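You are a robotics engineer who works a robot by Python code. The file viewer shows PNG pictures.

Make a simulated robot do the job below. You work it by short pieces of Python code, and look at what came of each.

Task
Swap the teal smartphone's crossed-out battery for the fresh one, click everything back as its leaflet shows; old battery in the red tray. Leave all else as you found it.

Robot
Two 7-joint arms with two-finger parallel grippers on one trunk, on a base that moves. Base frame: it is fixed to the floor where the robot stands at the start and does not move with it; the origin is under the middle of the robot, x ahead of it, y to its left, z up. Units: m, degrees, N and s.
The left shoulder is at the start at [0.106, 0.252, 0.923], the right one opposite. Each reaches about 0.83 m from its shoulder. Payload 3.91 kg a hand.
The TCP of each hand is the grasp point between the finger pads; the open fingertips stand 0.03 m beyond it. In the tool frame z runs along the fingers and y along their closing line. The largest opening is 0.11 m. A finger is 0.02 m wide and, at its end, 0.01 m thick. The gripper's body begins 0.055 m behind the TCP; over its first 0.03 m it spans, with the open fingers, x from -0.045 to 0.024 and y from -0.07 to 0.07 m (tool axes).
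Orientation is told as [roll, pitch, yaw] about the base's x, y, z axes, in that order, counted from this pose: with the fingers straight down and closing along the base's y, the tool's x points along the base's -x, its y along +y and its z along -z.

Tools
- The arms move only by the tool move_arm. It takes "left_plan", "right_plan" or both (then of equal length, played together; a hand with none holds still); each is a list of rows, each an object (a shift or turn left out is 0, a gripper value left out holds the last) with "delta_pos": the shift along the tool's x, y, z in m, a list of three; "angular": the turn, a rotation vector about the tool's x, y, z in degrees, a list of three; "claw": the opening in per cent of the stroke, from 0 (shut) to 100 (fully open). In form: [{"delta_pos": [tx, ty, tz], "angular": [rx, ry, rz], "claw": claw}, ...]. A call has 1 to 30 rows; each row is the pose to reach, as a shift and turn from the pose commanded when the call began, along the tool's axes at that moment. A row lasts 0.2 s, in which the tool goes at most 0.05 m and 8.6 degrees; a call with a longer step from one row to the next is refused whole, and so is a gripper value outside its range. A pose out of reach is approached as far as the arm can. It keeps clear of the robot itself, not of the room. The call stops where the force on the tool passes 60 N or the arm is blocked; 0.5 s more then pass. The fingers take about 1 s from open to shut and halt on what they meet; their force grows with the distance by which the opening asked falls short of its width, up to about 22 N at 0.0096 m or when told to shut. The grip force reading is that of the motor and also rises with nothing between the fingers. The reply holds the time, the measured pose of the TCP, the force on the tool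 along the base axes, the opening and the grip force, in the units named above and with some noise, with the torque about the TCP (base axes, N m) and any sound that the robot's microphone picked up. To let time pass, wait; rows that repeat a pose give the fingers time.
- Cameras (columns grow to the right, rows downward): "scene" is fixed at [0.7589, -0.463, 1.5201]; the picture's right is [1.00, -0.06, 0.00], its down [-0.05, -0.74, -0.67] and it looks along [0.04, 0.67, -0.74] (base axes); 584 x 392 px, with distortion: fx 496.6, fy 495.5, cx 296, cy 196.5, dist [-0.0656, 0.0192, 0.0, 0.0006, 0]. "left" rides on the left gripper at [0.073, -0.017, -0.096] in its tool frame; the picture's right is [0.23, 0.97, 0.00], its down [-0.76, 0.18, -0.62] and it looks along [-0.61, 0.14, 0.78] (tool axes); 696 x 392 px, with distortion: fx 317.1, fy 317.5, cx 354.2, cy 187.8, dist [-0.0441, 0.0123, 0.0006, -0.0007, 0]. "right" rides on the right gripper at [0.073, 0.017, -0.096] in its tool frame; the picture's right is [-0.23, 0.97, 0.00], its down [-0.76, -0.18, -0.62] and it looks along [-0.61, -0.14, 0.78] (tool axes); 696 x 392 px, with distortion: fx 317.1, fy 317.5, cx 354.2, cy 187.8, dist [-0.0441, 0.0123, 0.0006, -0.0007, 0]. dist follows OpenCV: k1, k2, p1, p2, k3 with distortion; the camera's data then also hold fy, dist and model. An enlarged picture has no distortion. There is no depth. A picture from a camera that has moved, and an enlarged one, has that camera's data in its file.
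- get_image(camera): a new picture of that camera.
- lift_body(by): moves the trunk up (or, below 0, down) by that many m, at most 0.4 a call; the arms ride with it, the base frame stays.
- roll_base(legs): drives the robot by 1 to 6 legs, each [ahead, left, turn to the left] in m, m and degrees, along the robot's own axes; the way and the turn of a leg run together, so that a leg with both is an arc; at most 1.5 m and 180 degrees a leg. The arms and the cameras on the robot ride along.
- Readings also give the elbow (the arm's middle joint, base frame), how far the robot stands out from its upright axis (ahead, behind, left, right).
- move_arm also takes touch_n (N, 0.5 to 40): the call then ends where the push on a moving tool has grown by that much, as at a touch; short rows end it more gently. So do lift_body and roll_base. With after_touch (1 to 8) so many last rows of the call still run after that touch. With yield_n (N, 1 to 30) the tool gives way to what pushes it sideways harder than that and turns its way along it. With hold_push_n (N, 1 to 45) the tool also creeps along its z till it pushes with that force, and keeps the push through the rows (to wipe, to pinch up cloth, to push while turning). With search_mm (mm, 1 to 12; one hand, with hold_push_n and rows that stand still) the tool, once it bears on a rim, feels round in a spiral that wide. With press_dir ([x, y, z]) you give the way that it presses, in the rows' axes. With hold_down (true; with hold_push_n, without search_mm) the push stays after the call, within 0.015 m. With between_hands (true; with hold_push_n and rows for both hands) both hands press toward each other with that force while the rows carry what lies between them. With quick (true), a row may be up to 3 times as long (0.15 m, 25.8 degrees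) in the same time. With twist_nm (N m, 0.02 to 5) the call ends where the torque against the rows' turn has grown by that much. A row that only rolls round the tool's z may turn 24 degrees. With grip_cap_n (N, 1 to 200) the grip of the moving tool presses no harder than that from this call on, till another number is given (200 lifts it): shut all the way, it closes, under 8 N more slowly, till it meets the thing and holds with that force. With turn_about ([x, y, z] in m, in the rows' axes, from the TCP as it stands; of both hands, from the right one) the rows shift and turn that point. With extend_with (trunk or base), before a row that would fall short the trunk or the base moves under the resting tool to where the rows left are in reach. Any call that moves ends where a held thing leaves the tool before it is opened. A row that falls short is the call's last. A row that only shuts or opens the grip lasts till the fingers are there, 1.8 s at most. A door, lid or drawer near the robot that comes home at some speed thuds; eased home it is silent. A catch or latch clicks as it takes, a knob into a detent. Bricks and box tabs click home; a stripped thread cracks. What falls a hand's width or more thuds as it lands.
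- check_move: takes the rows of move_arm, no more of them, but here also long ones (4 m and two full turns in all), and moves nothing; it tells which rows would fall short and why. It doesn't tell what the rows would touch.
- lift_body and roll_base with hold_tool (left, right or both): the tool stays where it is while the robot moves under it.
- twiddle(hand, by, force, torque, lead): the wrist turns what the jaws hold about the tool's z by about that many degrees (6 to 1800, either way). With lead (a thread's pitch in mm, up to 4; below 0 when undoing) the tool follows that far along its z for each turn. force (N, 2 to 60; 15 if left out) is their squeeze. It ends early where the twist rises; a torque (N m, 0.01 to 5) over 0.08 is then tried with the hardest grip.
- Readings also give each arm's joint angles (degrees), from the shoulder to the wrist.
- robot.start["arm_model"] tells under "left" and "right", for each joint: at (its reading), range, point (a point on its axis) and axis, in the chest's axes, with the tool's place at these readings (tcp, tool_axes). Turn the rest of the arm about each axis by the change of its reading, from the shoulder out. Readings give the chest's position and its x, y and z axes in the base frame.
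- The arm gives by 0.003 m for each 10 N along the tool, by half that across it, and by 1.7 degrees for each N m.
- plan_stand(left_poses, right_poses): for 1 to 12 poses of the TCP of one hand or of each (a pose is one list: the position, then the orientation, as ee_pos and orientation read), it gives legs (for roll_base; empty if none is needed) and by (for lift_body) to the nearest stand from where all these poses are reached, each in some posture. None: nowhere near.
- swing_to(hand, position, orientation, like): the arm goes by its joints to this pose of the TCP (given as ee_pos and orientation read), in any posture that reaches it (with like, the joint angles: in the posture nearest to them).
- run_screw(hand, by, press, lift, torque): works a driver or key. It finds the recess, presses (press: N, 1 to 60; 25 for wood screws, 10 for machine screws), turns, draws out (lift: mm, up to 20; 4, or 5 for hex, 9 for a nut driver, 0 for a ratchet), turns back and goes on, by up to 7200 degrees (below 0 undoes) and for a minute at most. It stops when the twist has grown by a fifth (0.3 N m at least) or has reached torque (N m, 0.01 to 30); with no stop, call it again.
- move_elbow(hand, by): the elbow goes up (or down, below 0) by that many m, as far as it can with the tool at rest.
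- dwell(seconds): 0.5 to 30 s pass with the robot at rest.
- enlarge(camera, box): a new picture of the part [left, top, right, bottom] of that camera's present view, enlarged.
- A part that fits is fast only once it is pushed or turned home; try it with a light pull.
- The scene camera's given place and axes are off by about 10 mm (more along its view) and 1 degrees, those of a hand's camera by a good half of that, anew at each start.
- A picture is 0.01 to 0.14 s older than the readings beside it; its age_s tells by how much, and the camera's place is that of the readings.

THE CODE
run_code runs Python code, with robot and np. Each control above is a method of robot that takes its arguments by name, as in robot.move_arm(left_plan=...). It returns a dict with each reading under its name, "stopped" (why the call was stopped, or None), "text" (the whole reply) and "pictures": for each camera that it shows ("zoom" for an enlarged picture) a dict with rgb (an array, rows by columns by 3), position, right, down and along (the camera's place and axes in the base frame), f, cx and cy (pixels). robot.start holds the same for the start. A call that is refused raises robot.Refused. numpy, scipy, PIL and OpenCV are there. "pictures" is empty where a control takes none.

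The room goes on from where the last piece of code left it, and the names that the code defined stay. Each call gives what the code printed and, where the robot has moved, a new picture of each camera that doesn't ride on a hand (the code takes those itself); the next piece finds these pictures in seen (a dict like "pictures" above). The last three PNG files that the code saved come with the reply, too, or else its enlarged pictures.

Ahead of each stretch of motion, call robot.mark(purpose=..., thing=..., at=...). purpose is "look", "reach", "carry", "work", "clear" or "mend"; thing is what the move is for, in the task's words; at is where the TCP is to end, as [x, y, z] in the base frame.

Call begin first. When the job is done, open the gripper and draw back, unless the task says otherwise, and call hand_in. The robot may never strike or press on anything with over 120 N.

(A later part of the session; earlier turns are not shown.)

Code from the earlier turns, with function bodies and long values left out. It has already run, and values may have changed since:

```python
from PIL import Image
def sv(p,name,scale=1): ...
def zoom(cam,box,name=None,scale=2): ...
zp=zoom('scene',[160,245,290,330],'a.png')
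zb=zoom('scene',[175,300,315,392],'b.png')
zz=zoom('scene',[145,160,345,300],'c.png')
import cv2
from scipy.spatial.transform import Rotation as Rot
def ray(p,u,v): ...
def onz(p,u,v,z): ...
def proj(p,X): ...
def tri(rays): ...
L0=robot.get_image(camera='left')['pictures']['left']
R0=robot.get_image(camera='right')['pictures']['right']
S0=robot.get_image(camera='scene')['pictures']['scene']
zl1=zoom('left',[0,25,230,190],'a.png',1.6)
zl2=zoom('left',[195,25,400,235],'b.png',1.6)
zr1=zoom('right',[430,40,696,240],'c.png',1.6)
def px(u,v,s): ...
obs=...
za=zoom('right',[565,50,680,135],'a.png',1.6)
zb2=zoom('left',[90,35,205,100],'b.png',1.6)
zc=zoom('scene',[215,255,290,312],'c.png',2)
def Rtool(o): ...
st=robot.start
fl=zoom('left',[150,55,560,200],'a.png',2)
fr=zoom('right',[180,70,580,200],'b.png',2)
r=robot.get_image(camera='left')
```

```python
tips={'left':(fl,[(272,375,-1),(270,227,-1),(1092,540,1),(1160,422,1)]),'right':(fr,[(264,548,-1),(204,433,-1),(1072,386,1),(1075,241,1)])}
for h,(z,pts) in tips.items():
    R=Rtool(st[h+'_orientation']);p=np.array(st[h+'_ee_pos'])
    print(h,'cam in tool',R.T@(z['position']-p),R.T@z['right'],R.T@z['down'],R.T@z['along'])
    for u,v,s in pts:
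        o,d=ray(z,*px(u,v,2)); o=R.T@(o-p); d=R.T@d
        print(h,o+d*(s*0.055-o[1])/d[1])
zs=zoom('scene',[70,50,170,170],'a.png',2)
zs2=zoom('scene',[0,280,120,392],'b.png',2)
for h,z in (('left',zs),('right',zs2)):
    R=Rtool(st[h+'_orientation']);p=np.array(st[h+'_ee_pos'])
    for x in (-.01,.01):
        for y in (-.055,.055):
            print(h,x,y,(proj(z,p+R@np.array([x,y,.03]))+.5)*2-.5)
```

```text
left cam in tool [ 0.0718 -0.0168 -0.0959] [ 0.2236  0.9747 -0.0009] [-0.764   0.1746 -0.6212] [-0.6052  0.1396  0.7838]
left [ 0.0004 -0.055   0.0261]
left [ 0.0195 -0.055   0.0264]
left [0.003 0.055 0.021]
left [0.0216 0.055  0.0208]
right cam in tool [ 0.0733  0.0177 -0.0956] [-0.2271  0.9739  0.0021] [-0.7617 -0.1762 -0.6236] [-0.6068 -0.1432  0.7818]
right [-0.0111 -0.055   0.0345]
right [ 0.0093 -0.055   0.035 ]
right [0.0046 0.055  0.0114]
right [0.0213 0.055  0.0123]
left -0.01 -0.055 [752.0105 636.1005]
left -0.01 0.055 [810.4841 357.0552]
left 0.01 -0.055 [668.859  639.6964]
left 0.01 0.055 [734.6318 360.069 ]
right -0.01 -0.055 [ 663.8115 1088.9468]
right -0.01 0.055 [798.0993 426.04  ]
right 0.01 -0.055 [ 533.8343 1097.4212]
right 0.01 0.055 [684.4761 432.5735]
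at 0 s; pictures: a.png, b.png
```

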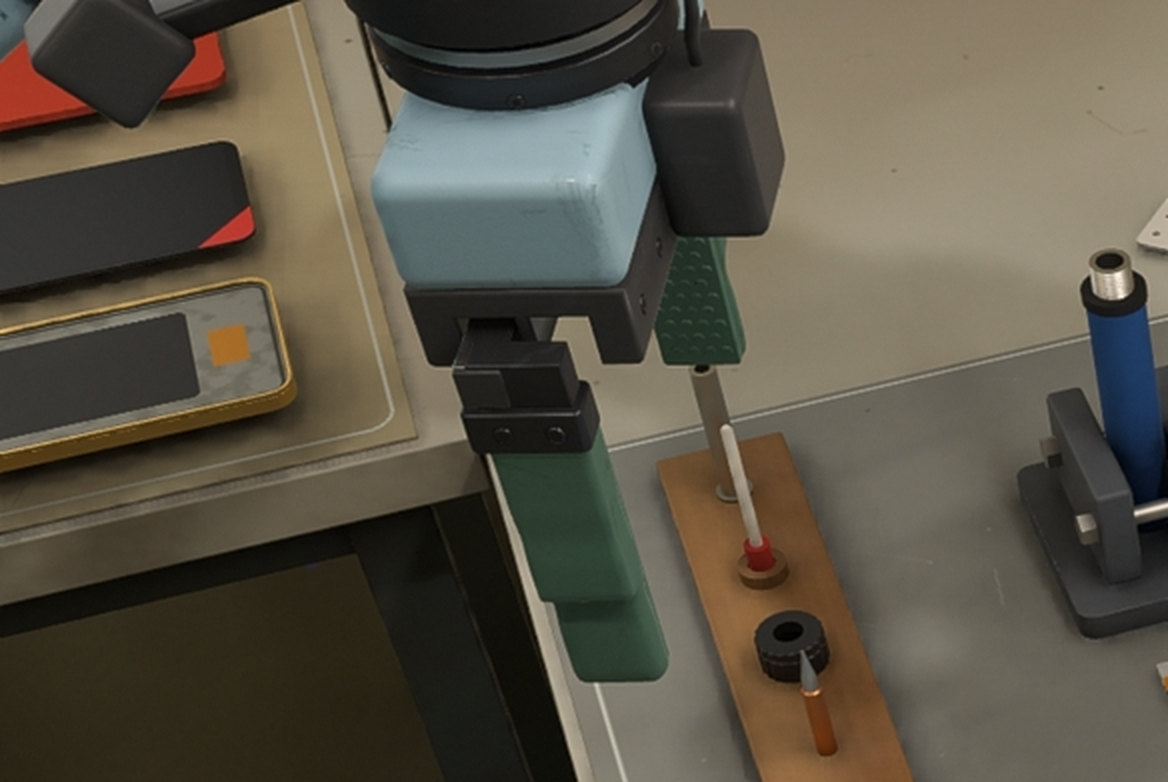

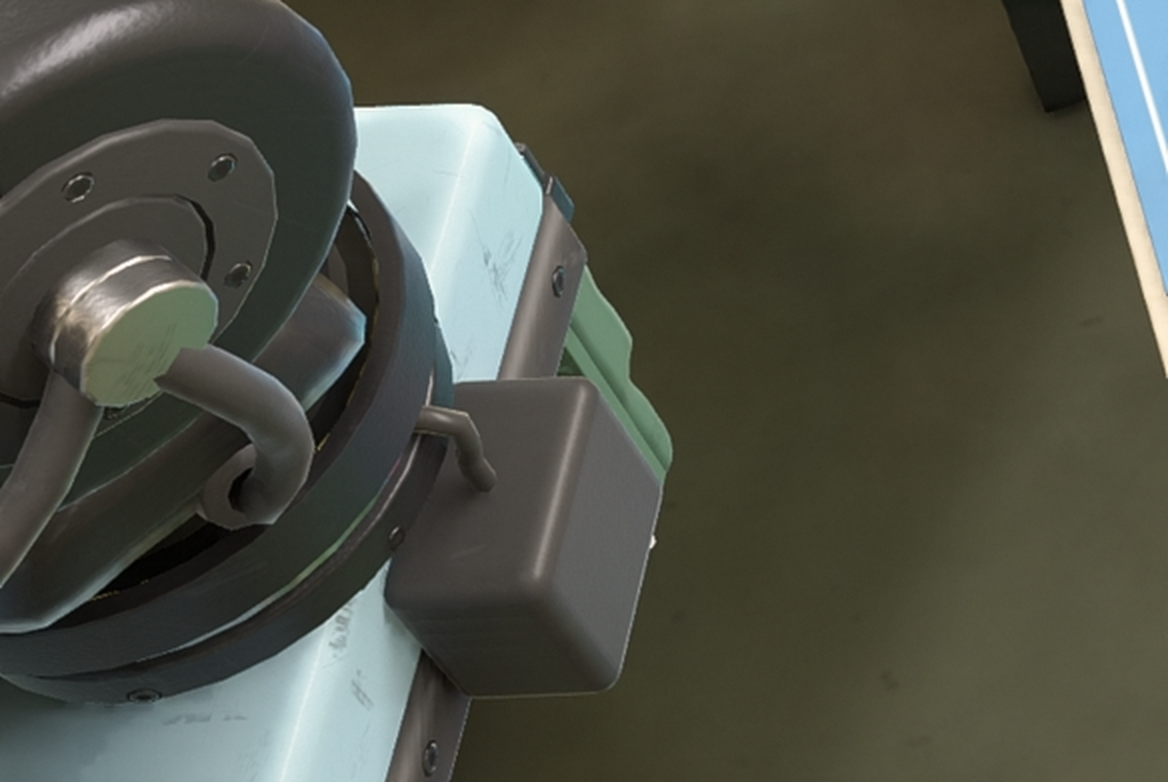

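```python
from scipy.optimize import least_squares
def orth(M):
    U,_,V=np.linalg.svd(M); return U@V
MNT={'left':(orth(np.array([[0.2253,0.9743,0],[-0.763,0.1762,-0.6224],[-0.6065,0.1403,0.7828]]).T),np.array([0.0728,-0.017,-0.0958])),
     'right':(orth(np.array([[-0.2253,0.9743,0],[-0.763,-0.1762,-0.6224],[-0.6065,-0.1403,0.7828]]).T),np.array([0.0728,0.017,-0.0958]))}
for p in (zp,zb,zz,zc,zs,zs2,S0): p['cam']='scene'
for p in (zl1,zl2,zb2,fl,L0): p['cam']='left'
for p in (zr1,za,fr,R0): p['cam']='right'
def zoom(cam,box,name=None,scale=2):
    r=robot.enlarge(camera=cam,box=[float(b) for b in box]); z=r['pictures']['zoom']; z['cam']=cam
    if name: sv(z,name,scale)
    return z
def pic(cam,name=None,scale=2):
    z=robot.get_image(camera=cam)['pictures'][cam]; z['cam']=cam
    if name: sv(z,name,scale)
    return z
CAL={c:np.zeros(6) for c in ('scene','left','right')}
def camR(p): return orth(np.array([p['right'],p['down'],p['along']]).T)
def fix(p,cal=None):
    c=(cal or CAL)[p['cam']]; R=camR(p); q=dict(p)
    q['position']=np.array(p['position'])+R@c[:3]; R2=R@Rot.from_rotvec(c[3:]).as_matrix()
    q['right'],q['down'],q['along']=R2.T
    return q
def toolpose(p):
    Rm,tm=MNT[p['cam']]; R=camR(p)@Rm.T; return R,np.array(p['position'])-R@tm
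MATPTS=set('ABCDEFGHI')
# known points (base frame), picture, u,v,scale,sigma_mm
known=[]
for h,(z,pts) in tips.items():
    R,p=toolpose(z)
    for (u,v,s),x in zip(pts,(-.0097,.0097,-.0097,.0097)):
        known.append((p+R@np.array([x,s*.055,.03]),z,u,v,2,0.3))
R,p=toolpose(fl)
known.append((p+R@np.array([.0097,.055,.03]),zs,666,364,2,1.0))
known.append((p+R@np.array([-.0097,.055,.03]),zs,741,362,2,1.0))
GROUPS={'mat':list(MATPTS),'rest':[k for k in obs if k[0]=='r' and k[1] in '12'],'rest2':[k for k in obs if k[0]=='r' and k[1] in '34'],'bat':[k for k in obs if k.startswith('bat')]}
def BA(obs,known,GROUPS,verbose=True,sig=0.4,zfix={}):
    names=list(obs); gs=list(GROUPS)
    X0=[tri([ray(fix(p),*px(u,v,s)) for p,u,v,s in obs[k]])[0] for k in names]
    g0=[np.mean([X0[names.index(k)][2] for k in GROUPS[g]]) for g in gs]
    x0=np.concatenate([CAL['scene'],CAL['left'],CAL['right'],g0,np.ravel(X0)])
    loc={}
    def locray(p,u,v,s):
        o,d=ray(p,*px(u,v,s)); R=camR(p); A=np.array([p['right'],p['down'],p['along']]).T; l=np.linalg.solve(A,d); return R,o,l/l[2]
    O=[(names.index(k),p['cam'],)+locray(p,u,v,s) for k in names for p,u,v,s in obs[k]]
    Kn=[(X,p['cam'],)+locray(p,u,v,s)+(sg,) for X,p,u,v,s,sg in known]
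    def f(x):
        cal={'scene':x[:6],'left':x[6:12],'right':x[12:18]}; g=x[18:18+len(gs)]; X=x[18+len(gs):].reshape(-1,3)
        dR={c:Rot.from_rotvec(v[3:]).as_matrix() for c,v in cal.items()}
        res=[]
        for i,c,R,o,l in O:
            q=dR[c].T@(R.T@(X[i]-o)-cal[c][:3]); res+=list((q[:2]-l[:2]*q[2])*1000/sig)
        for Xk,c,R,o,l,sg in Kn:
            q=dR[c].T@(R.T@(Xk-o)-cal[c][:3]); res+=list((q[:2]-l[:2]*q[2])*1000/sg)
        for j,gn in enumerate(gs):
            res+=[(X[names.index(k)][2]-g[j])*1000/0.1 for k in GROUPS[gn]]
            if gn in zfix: res.append((g[j]-zfix[gn])*1000/0.3)
        for c,k in (('scene',1),('left',.6),('right',.6)):
            res+=list(cal[c]/(k*np.array([.008,.008,.02,.015,.015,.015])))
        return np.array(res)
    s=least_squares(f,x0,x_scale=0.01,loss='soft_l1',f_scale=2); x=s.x
    cov=np.linalg.inv(s.jac.T@s.jac); sd=np.sqrt(np.diag(cov))
    cal={'scene':x[:6],'left':x[6:12],'right':x[12:18]}; X=dict(zip(names,x[18+len(gs):].reshape(-1,3)))
    if verbose:
        for i,c in enumerate(cal): print(c,(cal[c][:3]*1000).round(1),np.degrees(cal[c][3:]).round(2),'+-',(sd[6*i:6*i+3]*1000).round(1),np.degrees(sd[6*i+3:6*i+6]).round(2))
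        print({g:(round(x[18+j],4),round(sd[18+j]*1000,1)) for j,g in enumerate(gs)})
        r=f(x); ro=r[:2*len(O)].reshape(-1,2)*sig; print('rms mm',ro.std().round(2),'known',r[2*len(O):2*len(O)+2*len(Kn)].round(1))
        for (i,c,*_),e in zip(O,ro):
            if np.linalg.norm(e)>0.8: print('  big',names[i],c,e.round(1))
    return cal,X
CAL,PT=BA(obs,known,GROUPS)
for k,v in PT.items(): print(k,v)
```

```text
scene [  4.1 -13.6  16.3] [-0.18  0.87 -1.28] +- [2.9 3.2 2.5] [0.19 0.19 0.16]
left [-2.4  5.6 12.8] [ 0.31 -0.46 -0.12] +- [0.5 0.4 0.3] [0.14 0.18 0.11]
right [-3.2  1.8  6.4] [ 0.19 -0.26  0.37] +- [0.6 0.6 0.4] [0.24 0.21 0.1 ]
{'mat': (np.float64(0.8012), np.float64(1.4)), 'rest': (np.float64(0.8098), np.float64(1.3)), 'rest2': (np.float64(0.8126), np.float64(1.4)), 'bat': (np.float64(0.8134), np.float64(1.6))}
rms mm 0.12 known [ 0.6  1.1  0.1 -0.6 -0.5  0.8 -0.1 -0.8  0.6  0.1 -0.6 -0.2 -0.4  0.1
  0.3 -0.1 -0.7 -0.2 -0.5  0.1]
A [0.5978 0.0021 0.8012]
B [ 0.6221 -0.0929  0.8012]
C [0.6253 0.0315 0.8012]
batY- [ 0.7348 -0.1292  0.8134]
batB- [ 0.6588 -0.1538  0.8134]
batY+ [ 0.717  -0.0764  0.8134]
batB+ [ 0.6415 -0.1011  0.8134]
r1a [0.5827 0.0874 0.8098]
r1b [0.5959 0.0918 0.8098]
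r1c [0.6113 0.051  0.8098]
r1d [0.5984 0.0464 0.8098]
r2a [0.686  0.1367 0.8098]
r2b [0.6987 0.1408 0.8098]
r2c [0.7142 0.1001 0.8098]
r2d [0.7014 0.0957 0.8098]
r3a [0.5578 0.1875 0.8126]
r3b [0.5708 0.1921 0.8126]
r3c [0.5864 0.1511 0.8126]
r3d [0.5733 0.1466 0.8126]
r4a [0.6385 0.2278 0.8126]
r4b [0.6513 0.2326 0.8126]
r4c [0.6667 0.1922 0.8126]
r4d [0.6538 0.1875 0.8126]
D [0.6268 0.1685 0.8012]
E [0.6625 0.1816 0.8012]
F [0.6531 0.151  0.8012]
G [0.7331 0.1037 0.8012]
H [0.6332 0.1084 0.8012]
I [0.8015 0.2615 0.8012]
at 0 s; pictures: none, as the robot has not moved
```

```python
from PIL import ImageDraw
def projN(p,X):
    X=X-p['position']; A=np.linalg.inv(np.array([p['right'],p['down'],p['along']]).T); c=X@A.T
    x,y=c[...,0]/c[...,2],c[...,1]/c[...,2]
    if p.get('dist') is not None:
        k1,k2,p1,p2,k3=p['dist']; r2=x*x+y*y; s=1+k1*r2+k2*r2**2+k3*r2**3
        x,y=x*s+2*p1*x*y+p2*(r2+2*x*x), y*s+p1*(r2+2*y*y)+2*p2*x*y
    return np.stack([p['cx']+p['f']*x,p['cy']+p.get('fy',p['f'])*y],-1)
def uv2w(c,yaw,u,v,z):
    a=np.radians(yaw); u=np.asarray(u,float);v=np.asarray(v,float)
    return np.stack([c[0]+u*np.cos(a)-v*np.sin(a),c[1]+u*np.sin(a)+v*np.cos(a),np.zeros_like(u)+z],-1)
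def w2uv(c,yaw,X):
    a=np.radians(yaw); d=np.array(X)[...,:2]-np.array(c[:2]); return np.stack([d[...,0]*np.cos(a)+d[...,1]*np.sin(a),-d[...,0]*np.sin(a)+d[...,1]*np.cos(a)],-1)
def ortho(p,c,yaw,z,ur=(-90,90),vr=(-50,50),k=7,name=None,grid=10,gain=1.0,fixed=False):
    q=p if fixed else fix(p)
    U,V=np.meshgrid(ur[0]+np.arange(int((ur[1]-ur[0])*k))/k,vr[1]-np.arange(int((vr[1]-vr[0])*k))/k)
    m=projN(q,uv2w(c,yaw,U/1000,V/1000,z)).astype(np.float32)
    im=cv2.remap(np.ascontiguousarray(p['rgb']),m[...,0],m[...,1],cv2.INTER_CUBIC)
    if gain!=1: im=(255*(im/255.)**(1/gain)).astype(np.uint8)
    I=Image.fromarray(im.copy())
    if grid:
        d=ImageDraw.Draw(I)
        for u in range(int(np.ceil(ur[0]/grid))*grid,int(ur[1])+1,grid):
            d.text(((u-ur[0])*k-6,1),str(u),fill=(255,255,0))
            for v in range(int(np.ceil(vr[0]/grid))*grid,int(vr[1])+1,grid):
                x,y=(u-ur[0])*k,(vr[1]-v)*k; d.line([x-3,y,x+3,y],fill=(255,0,255)); d.line([x,y-3,x,y+3],fill=(255,0,255))
        for v in range(int(np.ceil(vr[0]/grid))*grid,int(vr[1])+1,grid): d.text((1,(vr[1]-v)*k-5),str(v),fill=(255,255,0))
    if name: I.save(name)
    return I
# points on the cover top for its height
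obs['G1']=[(zp,307,526,2),(zb2,386,391,1.6),(za,368,375,1.6)]
obs['s1']=[(zp,349,375,2),(zb2,702,521,1.6)]
obs['s1']=[(zp,376,390,2),(zb2,675,561,1.6),(za,577,425,1.6)]
obs['s2']=[(zp,360,331,2),(zb2,793,556,1.6),(za,695,376,1.6)]
for k in ('G1','s1','s2'): print(k,tri([ray(fix(p),*px(u,v,s)) for p,u,v,s in obs[k]]))
del obs['G1']
ortho(zp,(0.685,-0.02),10,0.8125,name='a.png')
ortho(za,(0.685,-0.02),10,0.8125,name='b.png')
ortho(zl1,(0.685,-0.02),10,0.8125,name='c.png')
```

```text
G1 (array([ 0.6395, -0.0363,  0.8094]), [1.4, 0.9, 1.1])
s1 (array([ 0.6513, -0.009 ,  0.8109]), [0.2, 0.0, 0.2])
s2 (array([0.6476, 0.0038, 0.8109]), [0.3, 0.2, 0.2])
at 0 s; pictures: a.png, b.png, c.png
```

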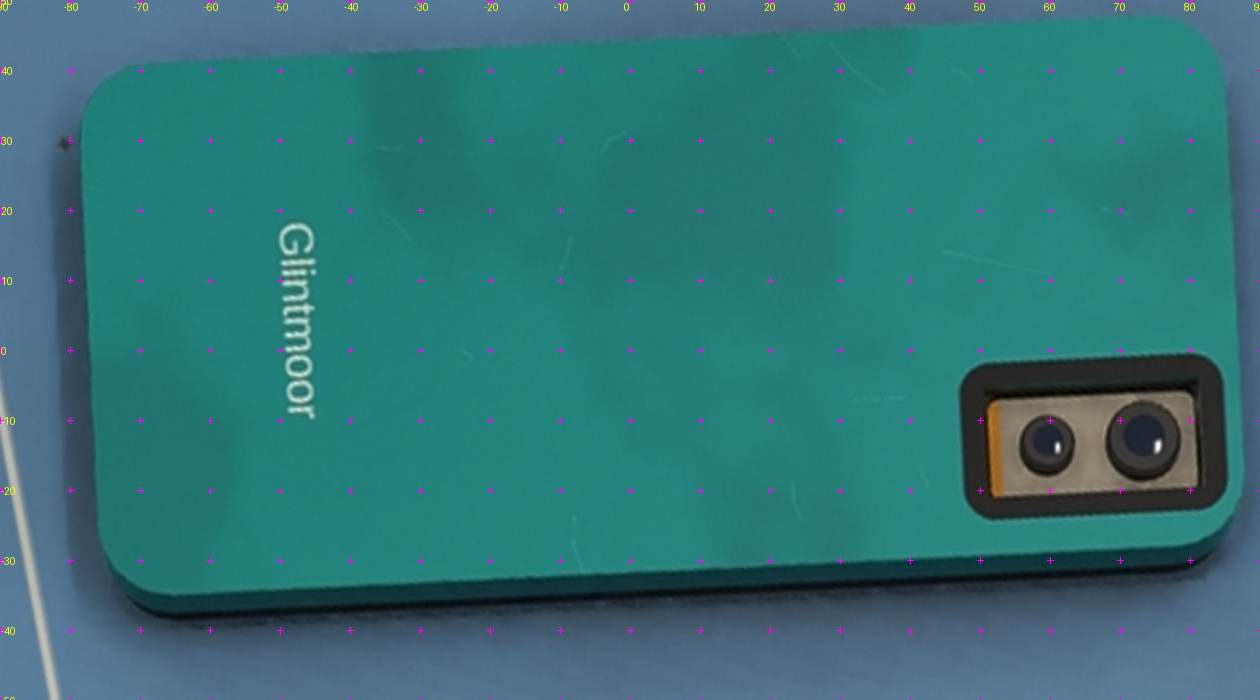

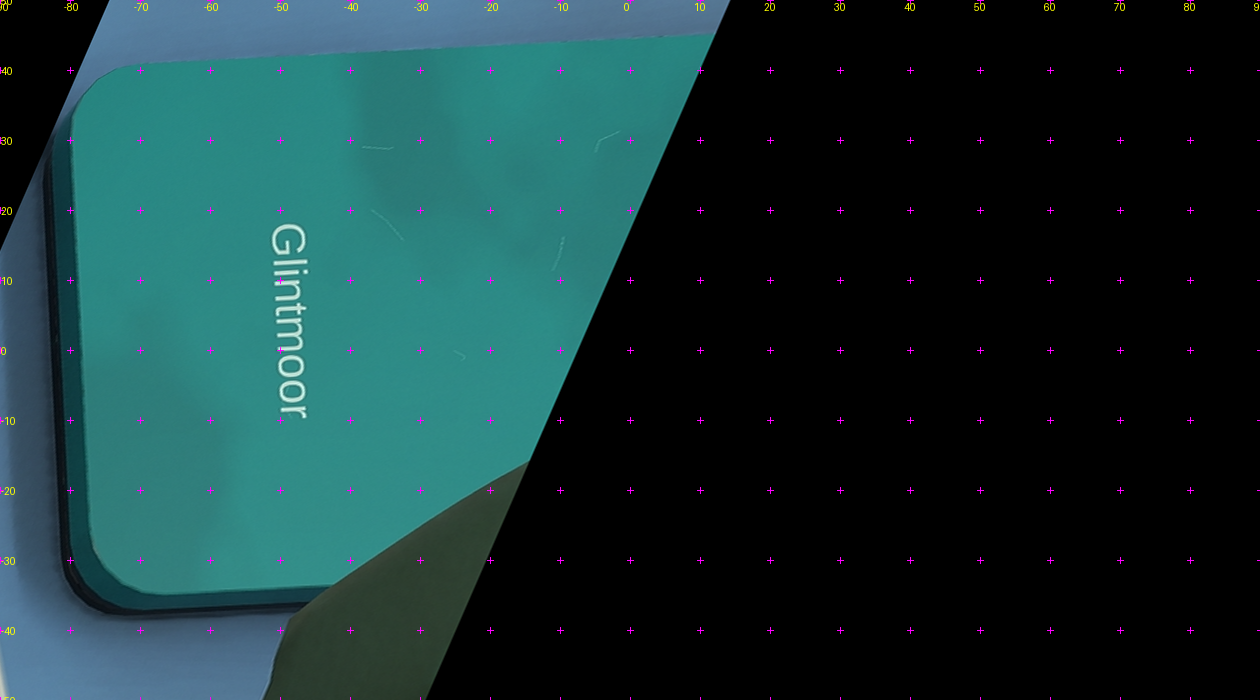

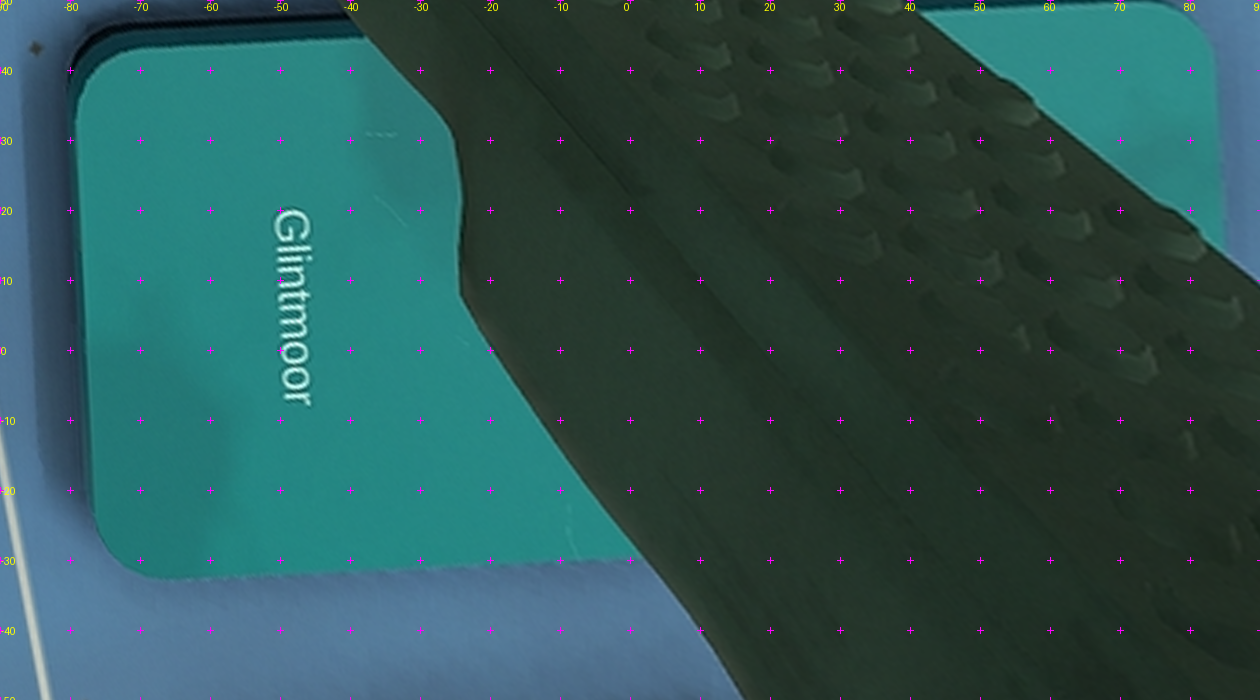

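```python
zt=zoom('scene',[215,285,455,392],'a.png')
print({k:v for k,v in zt.items() if k!='rgb'})
S=fix(S0)
for n,(u,v,z) in {'trayNL':(325,331,.82),'trayFL':(397,301,.82),'trayFR':(434,358,.82),'leafBR':(436,333,.80),'leafBL':(320,160,.80)}.items(): print(n,onz(S,u,v,z))
for n,(u,v) in {'f1':(251,468),'f2':(309,557)}.items(): print(n,onz(fix(zr1),*px(u,v,1.6),0.81))
PC=np.array([0.6878,-0.0116]); PY=12.75
ortho(zp,PC,PY,0.8109,name='b.png')
lp=[[0.688,-0.012,0.835,0,0,12.75],[0.688,-0.012,0.92,0,0,12.75],[0.612,0.19,0.84,0,0,20.6],[0.648,0.094,0.84,0,0,20.6]]
rp=[[0.688,-0.012,0.835,0,0,12.75],[0.688,-0.012,0.92,0,0,12.75],[0.688,-0.115,0.835,0,0,18],[0.88,-0.15,0.87,0,0,18],[0.70,-0.19,0.835,0,0,20]]
print(robot.plan_stand(left_poses=lp,right_poses=rp)['text'])
print(robot.plan_stand(left_poses=lp)['text'])
print(robot.plan_stand(right_poses=rp[:3])['text'])
```

```text
{'position': array([ 0.7589, -0.463 ,  1.5201]), 'right': array([ 0.9981, -0.0609,  0.    ]), 'down': array([-0.0453, -0.7429, -0.6679]), 'along': array([ 0.0407,  0.6667, -0.7442]), 'f': 1191.2, 'cx': 196.6, 'cy': -102.9, 'age_s': 0.123, 'cam': 'scene'}
trayNL [ 0.8455 -0.0986  0.82  ]
trayFL [ 0.9657 -0.0518  0.82  ]
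trayFR [ 1.0033 -0.1498  0.82  ]
leafBR [ 1.023  -0.1005  0.8   ]
leafBL [0.8732 0.2952 0.8   ]
f1 [ 0.7127 -0.1803  0.81  ]
f2 [ 0.7647 -0.1602  0.81  ]
legs: [[0.225, -0.075, 0.0], [0.0, 0.0, 15.0]]
by: 0.0
legs: [[0.15, -0.075, 0.0]]
by: 0.0
legs: [[0.15, 0.075, 0.0]]
by: 0.0
at 0 s; pictures: scene, a.png, b.png
```

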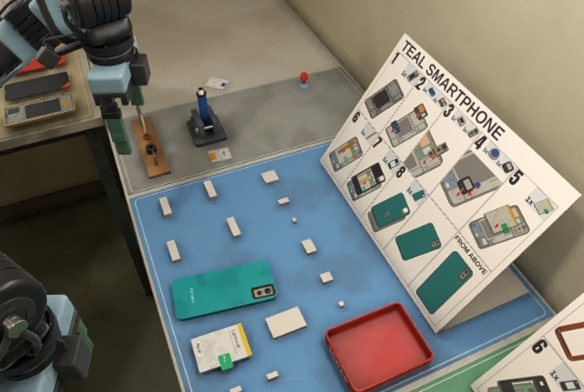

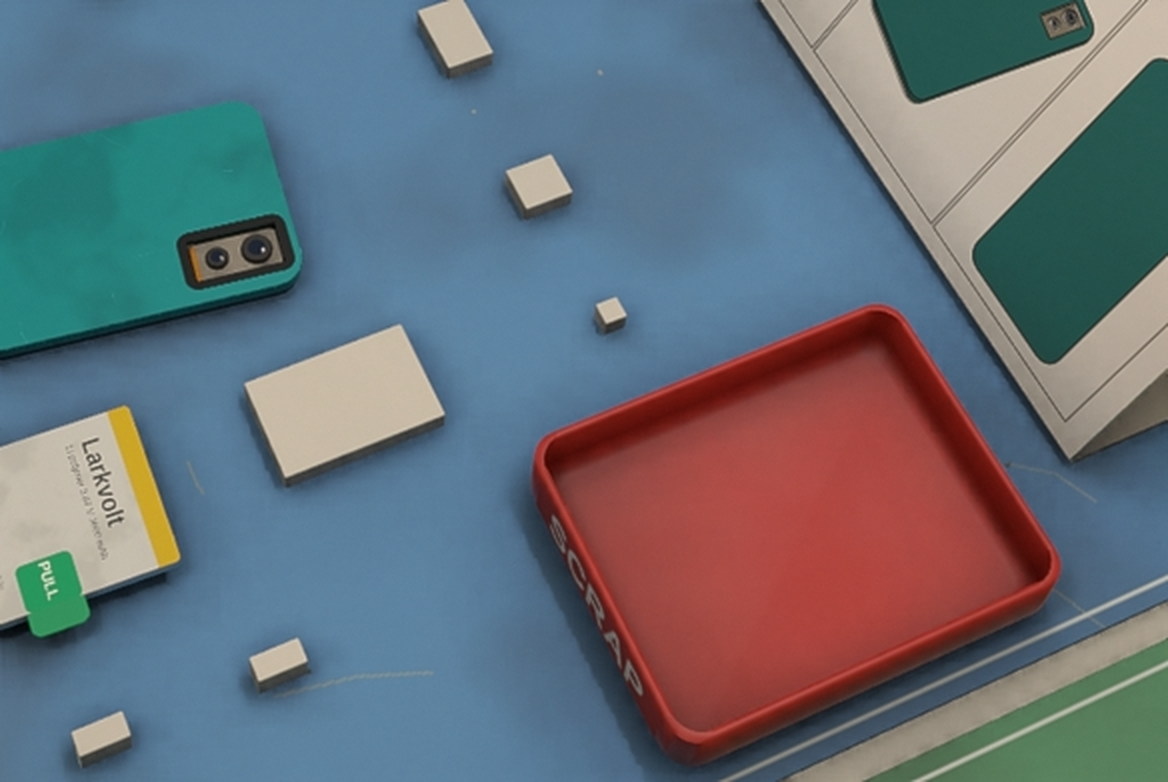

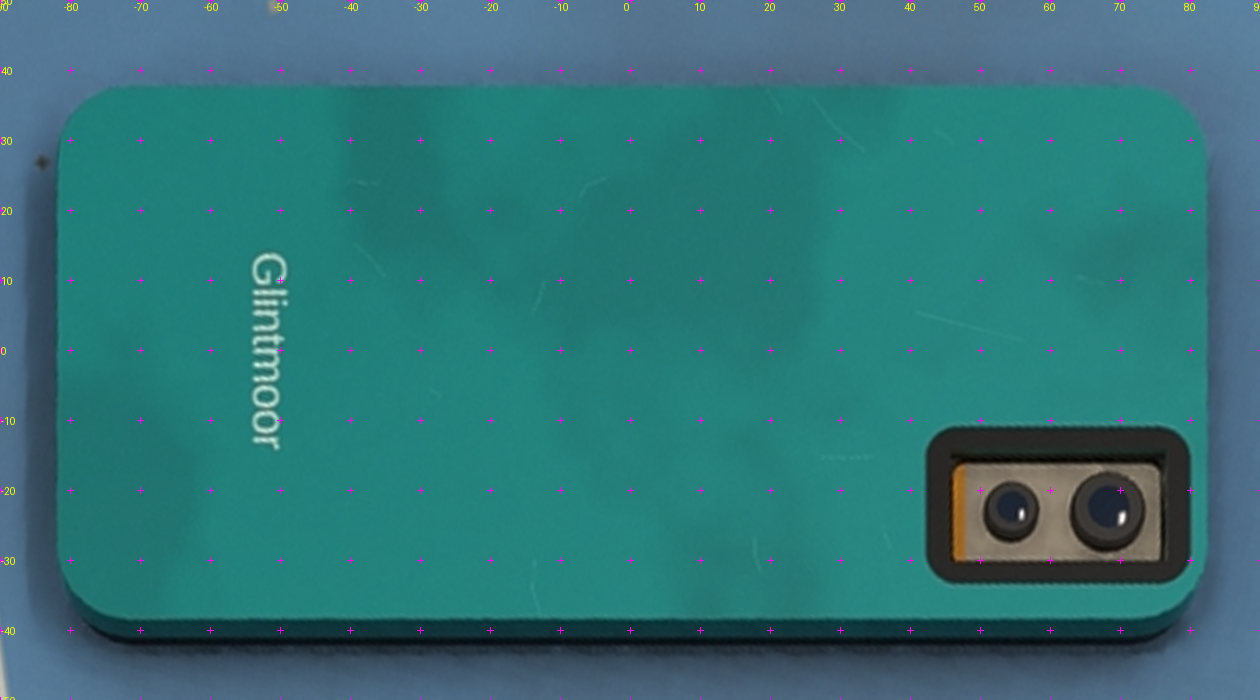

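```python
zr2=zoom('right',[340,0,640,150],'a.png',1.6)
Rq=fix(R0)
for z in (0.0,0.25,0.45,0.55):
    print(z,[onz(Rq,u/1.5,v/1.5,z)[:2].round(3) for u,v in [(565,75),(632,130),(680,45),(770,20),(835,60),(388,160),(215,80)]])
print('edge',[onz(Rq,u/1.5,v/1.5,.8)[:2].round(3) for u,v in [(360,348),(640,195),(985,8)]])
print('edge scene',[onz(S,u,v,.8)[:2].round(3) for u,v in [(178,391),(128,198),(100,125),(0,140)]])
print('leg',[onz(S,u,v,0)[:2].round(3) for u,v in [(148,297),(135,290)]])
ortho(R0,(0.5,-0.1),0,0.0,ur=(-300,700),vr=(-900,900),k=0.5,name='b.png',grid=100,gain=1.5)
zs3=zoom('scene',[0,130,200,392]); Image.fromarray((255*(zs3['rgb']/255.)**.55).astype(np.uint8)).resize((1168,782)).save('c.png')
rp=[[0.688,-0.012,0.835,0,0,12.75],[0.688,-0.012,0.92,0,0,12.75],[0.688,-0.115,0.835,0,0,18],[0.91,-0.13,0.88,0,0,20],[0.91,-0.13,0.835,0,0,20],[0.74,-0.17,0.835,0,0,20]]
print(robot.plan_stand(left_poses=lp,right_poses=rp)['text'])
print(robot.plan_stand(right_poses=rp)['text'])
```

```text
0.0 [array([ 0.77 , -0.226]), array([ 0.927, -0.097]), array([0.765, 0.023]), array([0.758, 0.207]), array([0.87 , 0.351]), array([ 0.862, -0.683]), array([ 0.592, -0.98 ])]
0.25 [array([ 0.701, -0.227]), array([ 0.822, -0.128]), array([ 0.698, -0.035]), array([0.692, 0.107]), array([0.778, 0.217]), array([ 0.773, -0.578]), array([ 0.565, -0.807])]
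0.45 [array([ 0.647, -0.227]), array([ 0.739, -0.152]), array([ 0.644, -0.082]), array([0.64 , 0.026]), array([0.705, 0.11 ]), array([ 0.701, -0.494]), array([ 0.543, -0.668])]
0.55 [array([ 0.619, -0.227]), array([ 0.697, -0.164]), array([ 0.617, -0.105]), array([ 0.614, -0.014]), array([0.669, 0.057]), array([ 0.665, -0.453]), array([ 0.532, -0.599])]
edge [array([ 0.73 , -0.443]), array([ 0.638, -0.194]), array([ 0.567, -0.   ])]
edge scene [array([ 0.627, -0.175]), array([0.495, 0.201]), array([0.395, 0.421]), array([0.187, 0.379])]
leg [array([0.34 , 0.456]), array([0.29 , 0.485])]
legs: [[0.3, -0.15, 0.0], [0.0, 0.0, 15.0]]
by: 0.0
legs: [[0.225, 0.0, 0.0], [0.0, 0.0, 30.0]]
by: 0.0
at 0 s; pictures: scene, a.png, b.png, c.png
```

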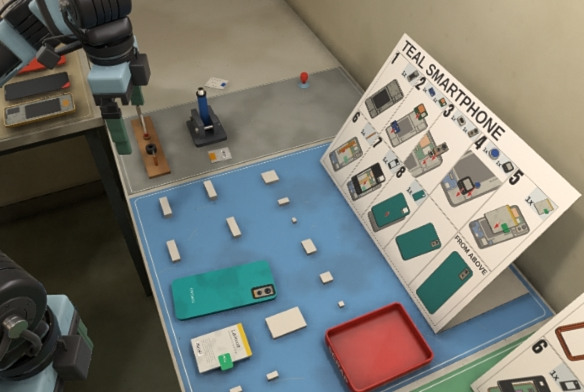

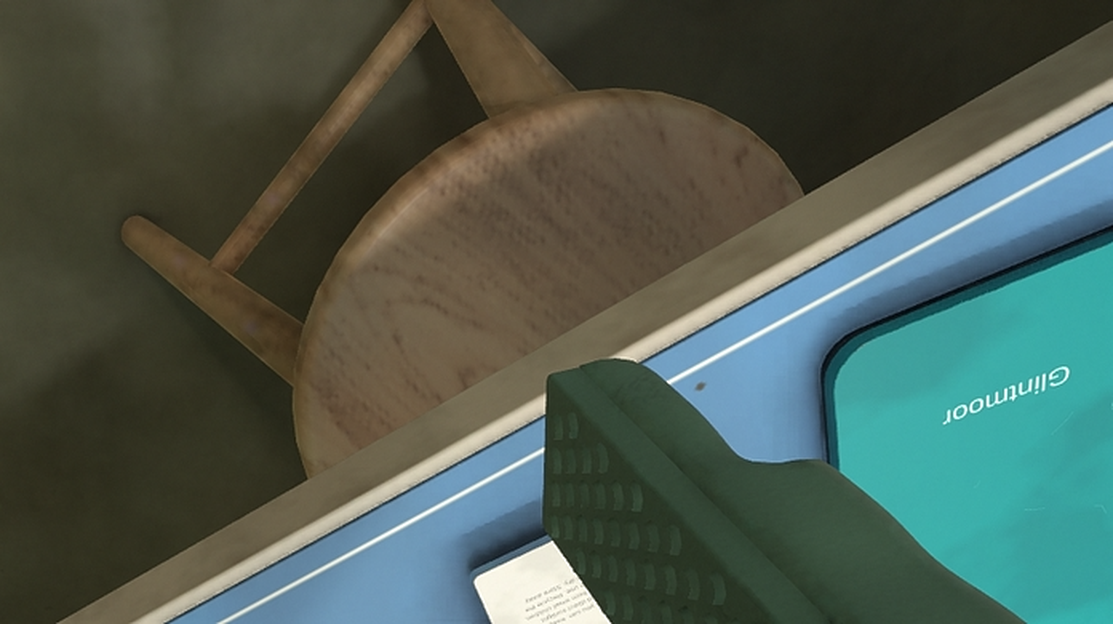

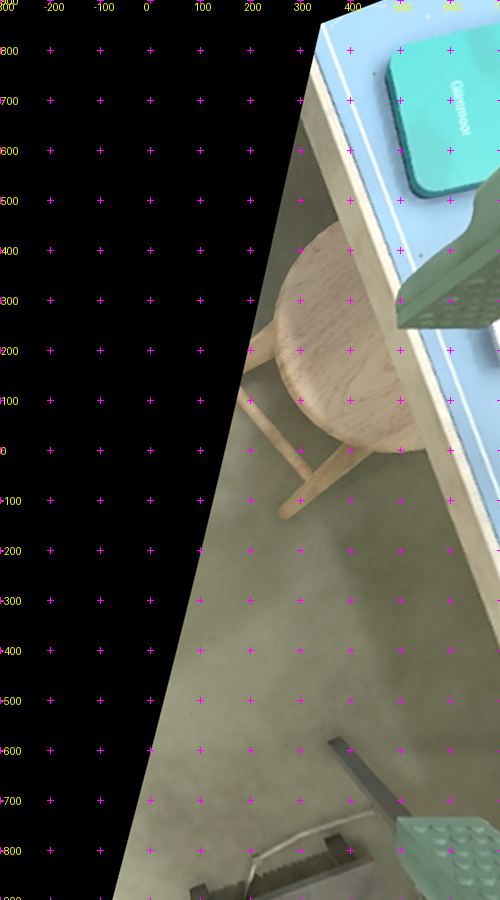

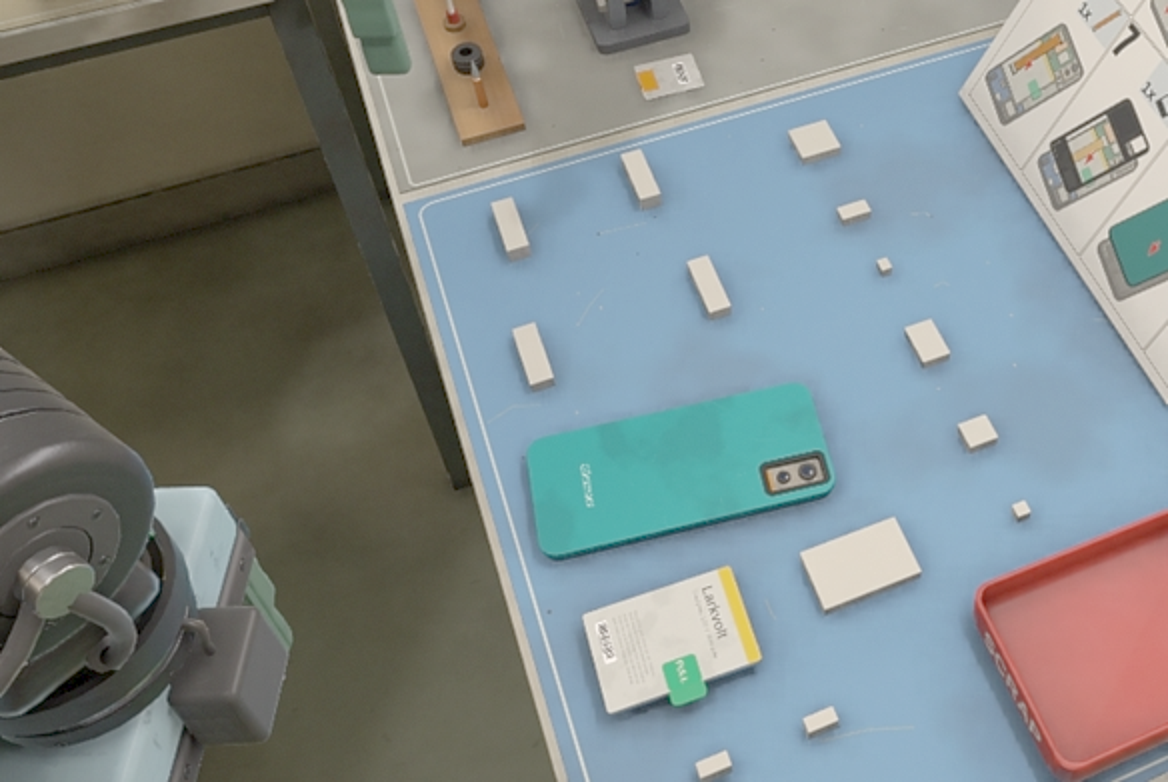

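```python
AM=robot.start['arm_model']
def fk(h,q):
    m=AM[h]; R=np.eye(3); t=np.zeros(3); pts=[]
    for i in range(7):
        a=np.array(m['axis'][i]); p=np.array(m['point'][i]); pts.append(R@p+t)
        Ri=Rot.from_rotvec(a*np.radians(q[i]-m['at'][i])).as_matrix()
        t=t+R@(p-Ri@p); R=R@Ri
    return R@np.array(m['tcp'])+t, R@np.array(m['tool_axes']).T, pts
def ik(h,pose,base,dz=0,q0=None,chest=None):
    Rb=Rot.from_euler('z',base[2],degrees=True).as_matrix()
    Rc=Rb@np.array(st['chest axes']).T; pc=Rb@np.array(st['chest position'])+np.array([base[0],base[1],dz])
    if chest is not None: Rc,pc=chest
    P=Rc.T@(np.array(pose[:3])-pc); RR=Rc.T@Rtool(pose[3:])
    rg=np.array(AM[h]['range']); mid=rg.mean(1); hw=(rg[:,1]-rg[:,0])/2
    q0=np.clip(AM[h]['at'] if q0 is None else q0,rg[:,0]+1,rg[:,1]-1)
    def f(q):
        p,R,_=fk(h,q); return np.concatenate([(p-P)*1000,Rot.from_matrix(orth(R.T@RR)).as_rotvec()*300,((q-mid)/hw)**6])
    s=least_squares(f,q0,bounds=(rg[:,0],rg[:,1]),max_nfev=150)
    q=s.x; return q.round(0),round(float(np.linalg.norm(f(q)[:6])),1),round(float((hw-abs(q-mid)).min())),(Rc@fk(h,q)[2][3]+pc).round(2)
for base,dz in (((0.22,-0.16,20),0),((0.22,-0.16,20),0.12)):
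    print(base,dz)
    for p in lp: print(' L',p,*ik('left',p,base,dz))
    for p in rp: print(' R',p,*ik('right',p,base,dz))
```

```text
(0.22, -0.16, 20) 0
 L [0.688, -0.012, 0.835, 0, 0, 12.75] [ 145.   10.  -91.   94.  -75.   91. -104.] 0.0 24 [0.53 0.25 1.01]
 L [0.688, -0.012, 0.92, 0, 0, 12.75] [ 153.    9.  -86.   87.  -68.   98. -107.] 0.0 17 [0.52 0.24 1.05]
 L [0.612, 0.19, 0.84, 0, 0, 20.6] [ 146.   46.  -91.  114.  -75.   95. -111.] 0.0 20 [0.39 0.4  1.  ]
 L [0.648, 0.094, 0.84, 0, 0, 20.6] [ 146.   29.  -91.  108.  -74.   93. -101.] 0.0 22 [0.46 0.34 1.01]
 R [0.688, -0.012, 0.835, 0, 0, 12.75] [145.  17. -90. 100. 105. -92.  90.] 0.0 23 [ 0.73 -0.32  1.01]
 R [0.688, -0.012, 0.92, 0, 0, 12.75] [153.  16. -86.  93. 112. -99.  87.] 0.0 16 [ 0.71 -0.31  1.05]
 R [0.688, -0.115, 0.835, 0, 0, 18] [145.  35. -89. 117. 106. -93.  85.] 0.0 22 [ 0.73 -0.42  1.  ]
 R [0.91, -0.13, 0.88, 0, 0, 20] [149.  26. -99.  65. 106. -97.  38.] 0.0 18 [ 0.73 -0.37  1.02]
 R [0.91, -0.13, 0.835, 0, 0, 20] [145.  28. -99.  69. 103. -93.  40.] 0.0 22 [ 0.73 -0.38  1.  ]
 R [0.74, -0.17, 0.835, 0, 0, 20] [146.  45. -91. 115. 104. -94.  70.] 0.0 21 [ 0.71 -0.48  0.99]
(0.22, -0.16, 20) 0.12
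 L [0.688, -0.012, 0.835, 0, 0, 12.75] [ 134.   10.  -98.   97.  -87.   83. -101.] 0.0 32 [0.54 0.25 1.06]
 L [0.688, -0.012, 0.92, 0, 0, 12.75] [ 142.   10.  -93.   96.  -78.   88. -103.] 0.0 27 [0.53 0.25 1.11]
 L [0.612, 0.19, 0.84, 0, 0, 20.6] [ 134.   47.  -97.  117.  -90.   85. -109.] 0.0 27 [0.39 0.41 1.06]
 L [0.648, 0.094, 0.84, 0, 0, 20.6] [134.  29. -98. 111. -88.  84. -99.] 0.0 31 [0.47 0.35 1.06]
 R [0.688, -0.012, 0.835, 0, 0, 12.75] [134.  17. -98. 102.  92. -83.  92.] 0.0 32 [ 0.74 -0.31  1.06]
 R [0.688, -0.012, 0.92, 0, 0, 12.75] [142.  17. -93. 101. 102. -89.  91.] 0.0 26 [ 0.73 -0.32  1.11]
 R [0.688, -0.115, 0.835, 0, 0, 18] [134.  35. -98. 120.  90. -84.  87.] 0.0 24 [ 0.74 -0.42  1.06]
 R [0.91, -0.13, 0.88, 0, 0, 20] [137.  29. -98.  72.  98. -88.  42.] 0.0 27 [ 0.74 -0.39  1.08]
 R [0.91, -0.13, 0.835, 0, 0, 20] [132.  29. -98.  72.  94. -84.  42.] 0.0 31 [ 0.74 -0.39  1.05]
 R [0.74, -0.17, 0.835, 0, 0, 20] [133.  45. -97. 117.  90. -85.  72.] 0.0 27 [ 0.72 -0.48  1.05]
at 0 s; pictures: none, as the robot has not moved
```

```python
robot.mark(purpose='reach',thing="teal smartphone",at=[0.673,0.193,1.029])
r=robot.roll_base(legs=[[0.190,-0.197,20]]); print(r['text'])
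L1=pic('left','a.png',1.6); R1=pic('right','b.png',1.6)
for p in (L1,R1):
    R,t=toolpose(p); print(t,Rot.from_matrix(R@np.diag([-1.,1,-1])).as_euler('xyz',degrees=True))
```

```text
time: 2.5
left_ee_pos: [0.6746, 0.1909, 1.0286]
left_orientation: [0.0, 0.0, 20.1]
left_contact_force: [0.3, 0.3, 0.4]
left_moment: [-0.02, -0.03, 0.01]
left_width: 0.1101
left_finger_force: 0.1
left_joint angles: [159.8, 28.6, -83.3, 77.3, -67.1, 115.2, -124.6]
left_elbow: [0.4369, 0.3278, 1.0767]
right_ee_pos: [0.8099, -0.2049, 0.9929]
right_orientation: [0.0, 0.0, 20.0]
right_contact_force: [-0.1, -0.3, 0.8]
right_moment: [0.0, 0.01, 0.05]
right_width: 0.1104
right_finger_force: 0.1
right_joint angles: [154.8, 39.9, -81.1, 86.7, 109.2, -115.2, 52.6]
right_elbow: [0.7028, -0.4586, 1.0437]
trunk travel left (down, up): [-0.184, 0.331]
robot x, y, heading: [0.2198, -0.1638, 19.8]
stands out: [0.599, 0.324, 0.458, 0.515]
chest position: [0.305, -0.1306, 0.9366]
chest axes: [[0.7209, 0.2618, -0.6417], [-0.3416, 0.9399, -0.0002], [0.603, 0.2193, 0.767]]
[0.6744 0.1897 1.0302] [ 0.0077 -0.1074 20.0204]
[ 0.8109 -0.2059  0.9942] [-0.0165 -0.1257 19.8415]
at 2 s; pictures: scene, a.png, b.png
```

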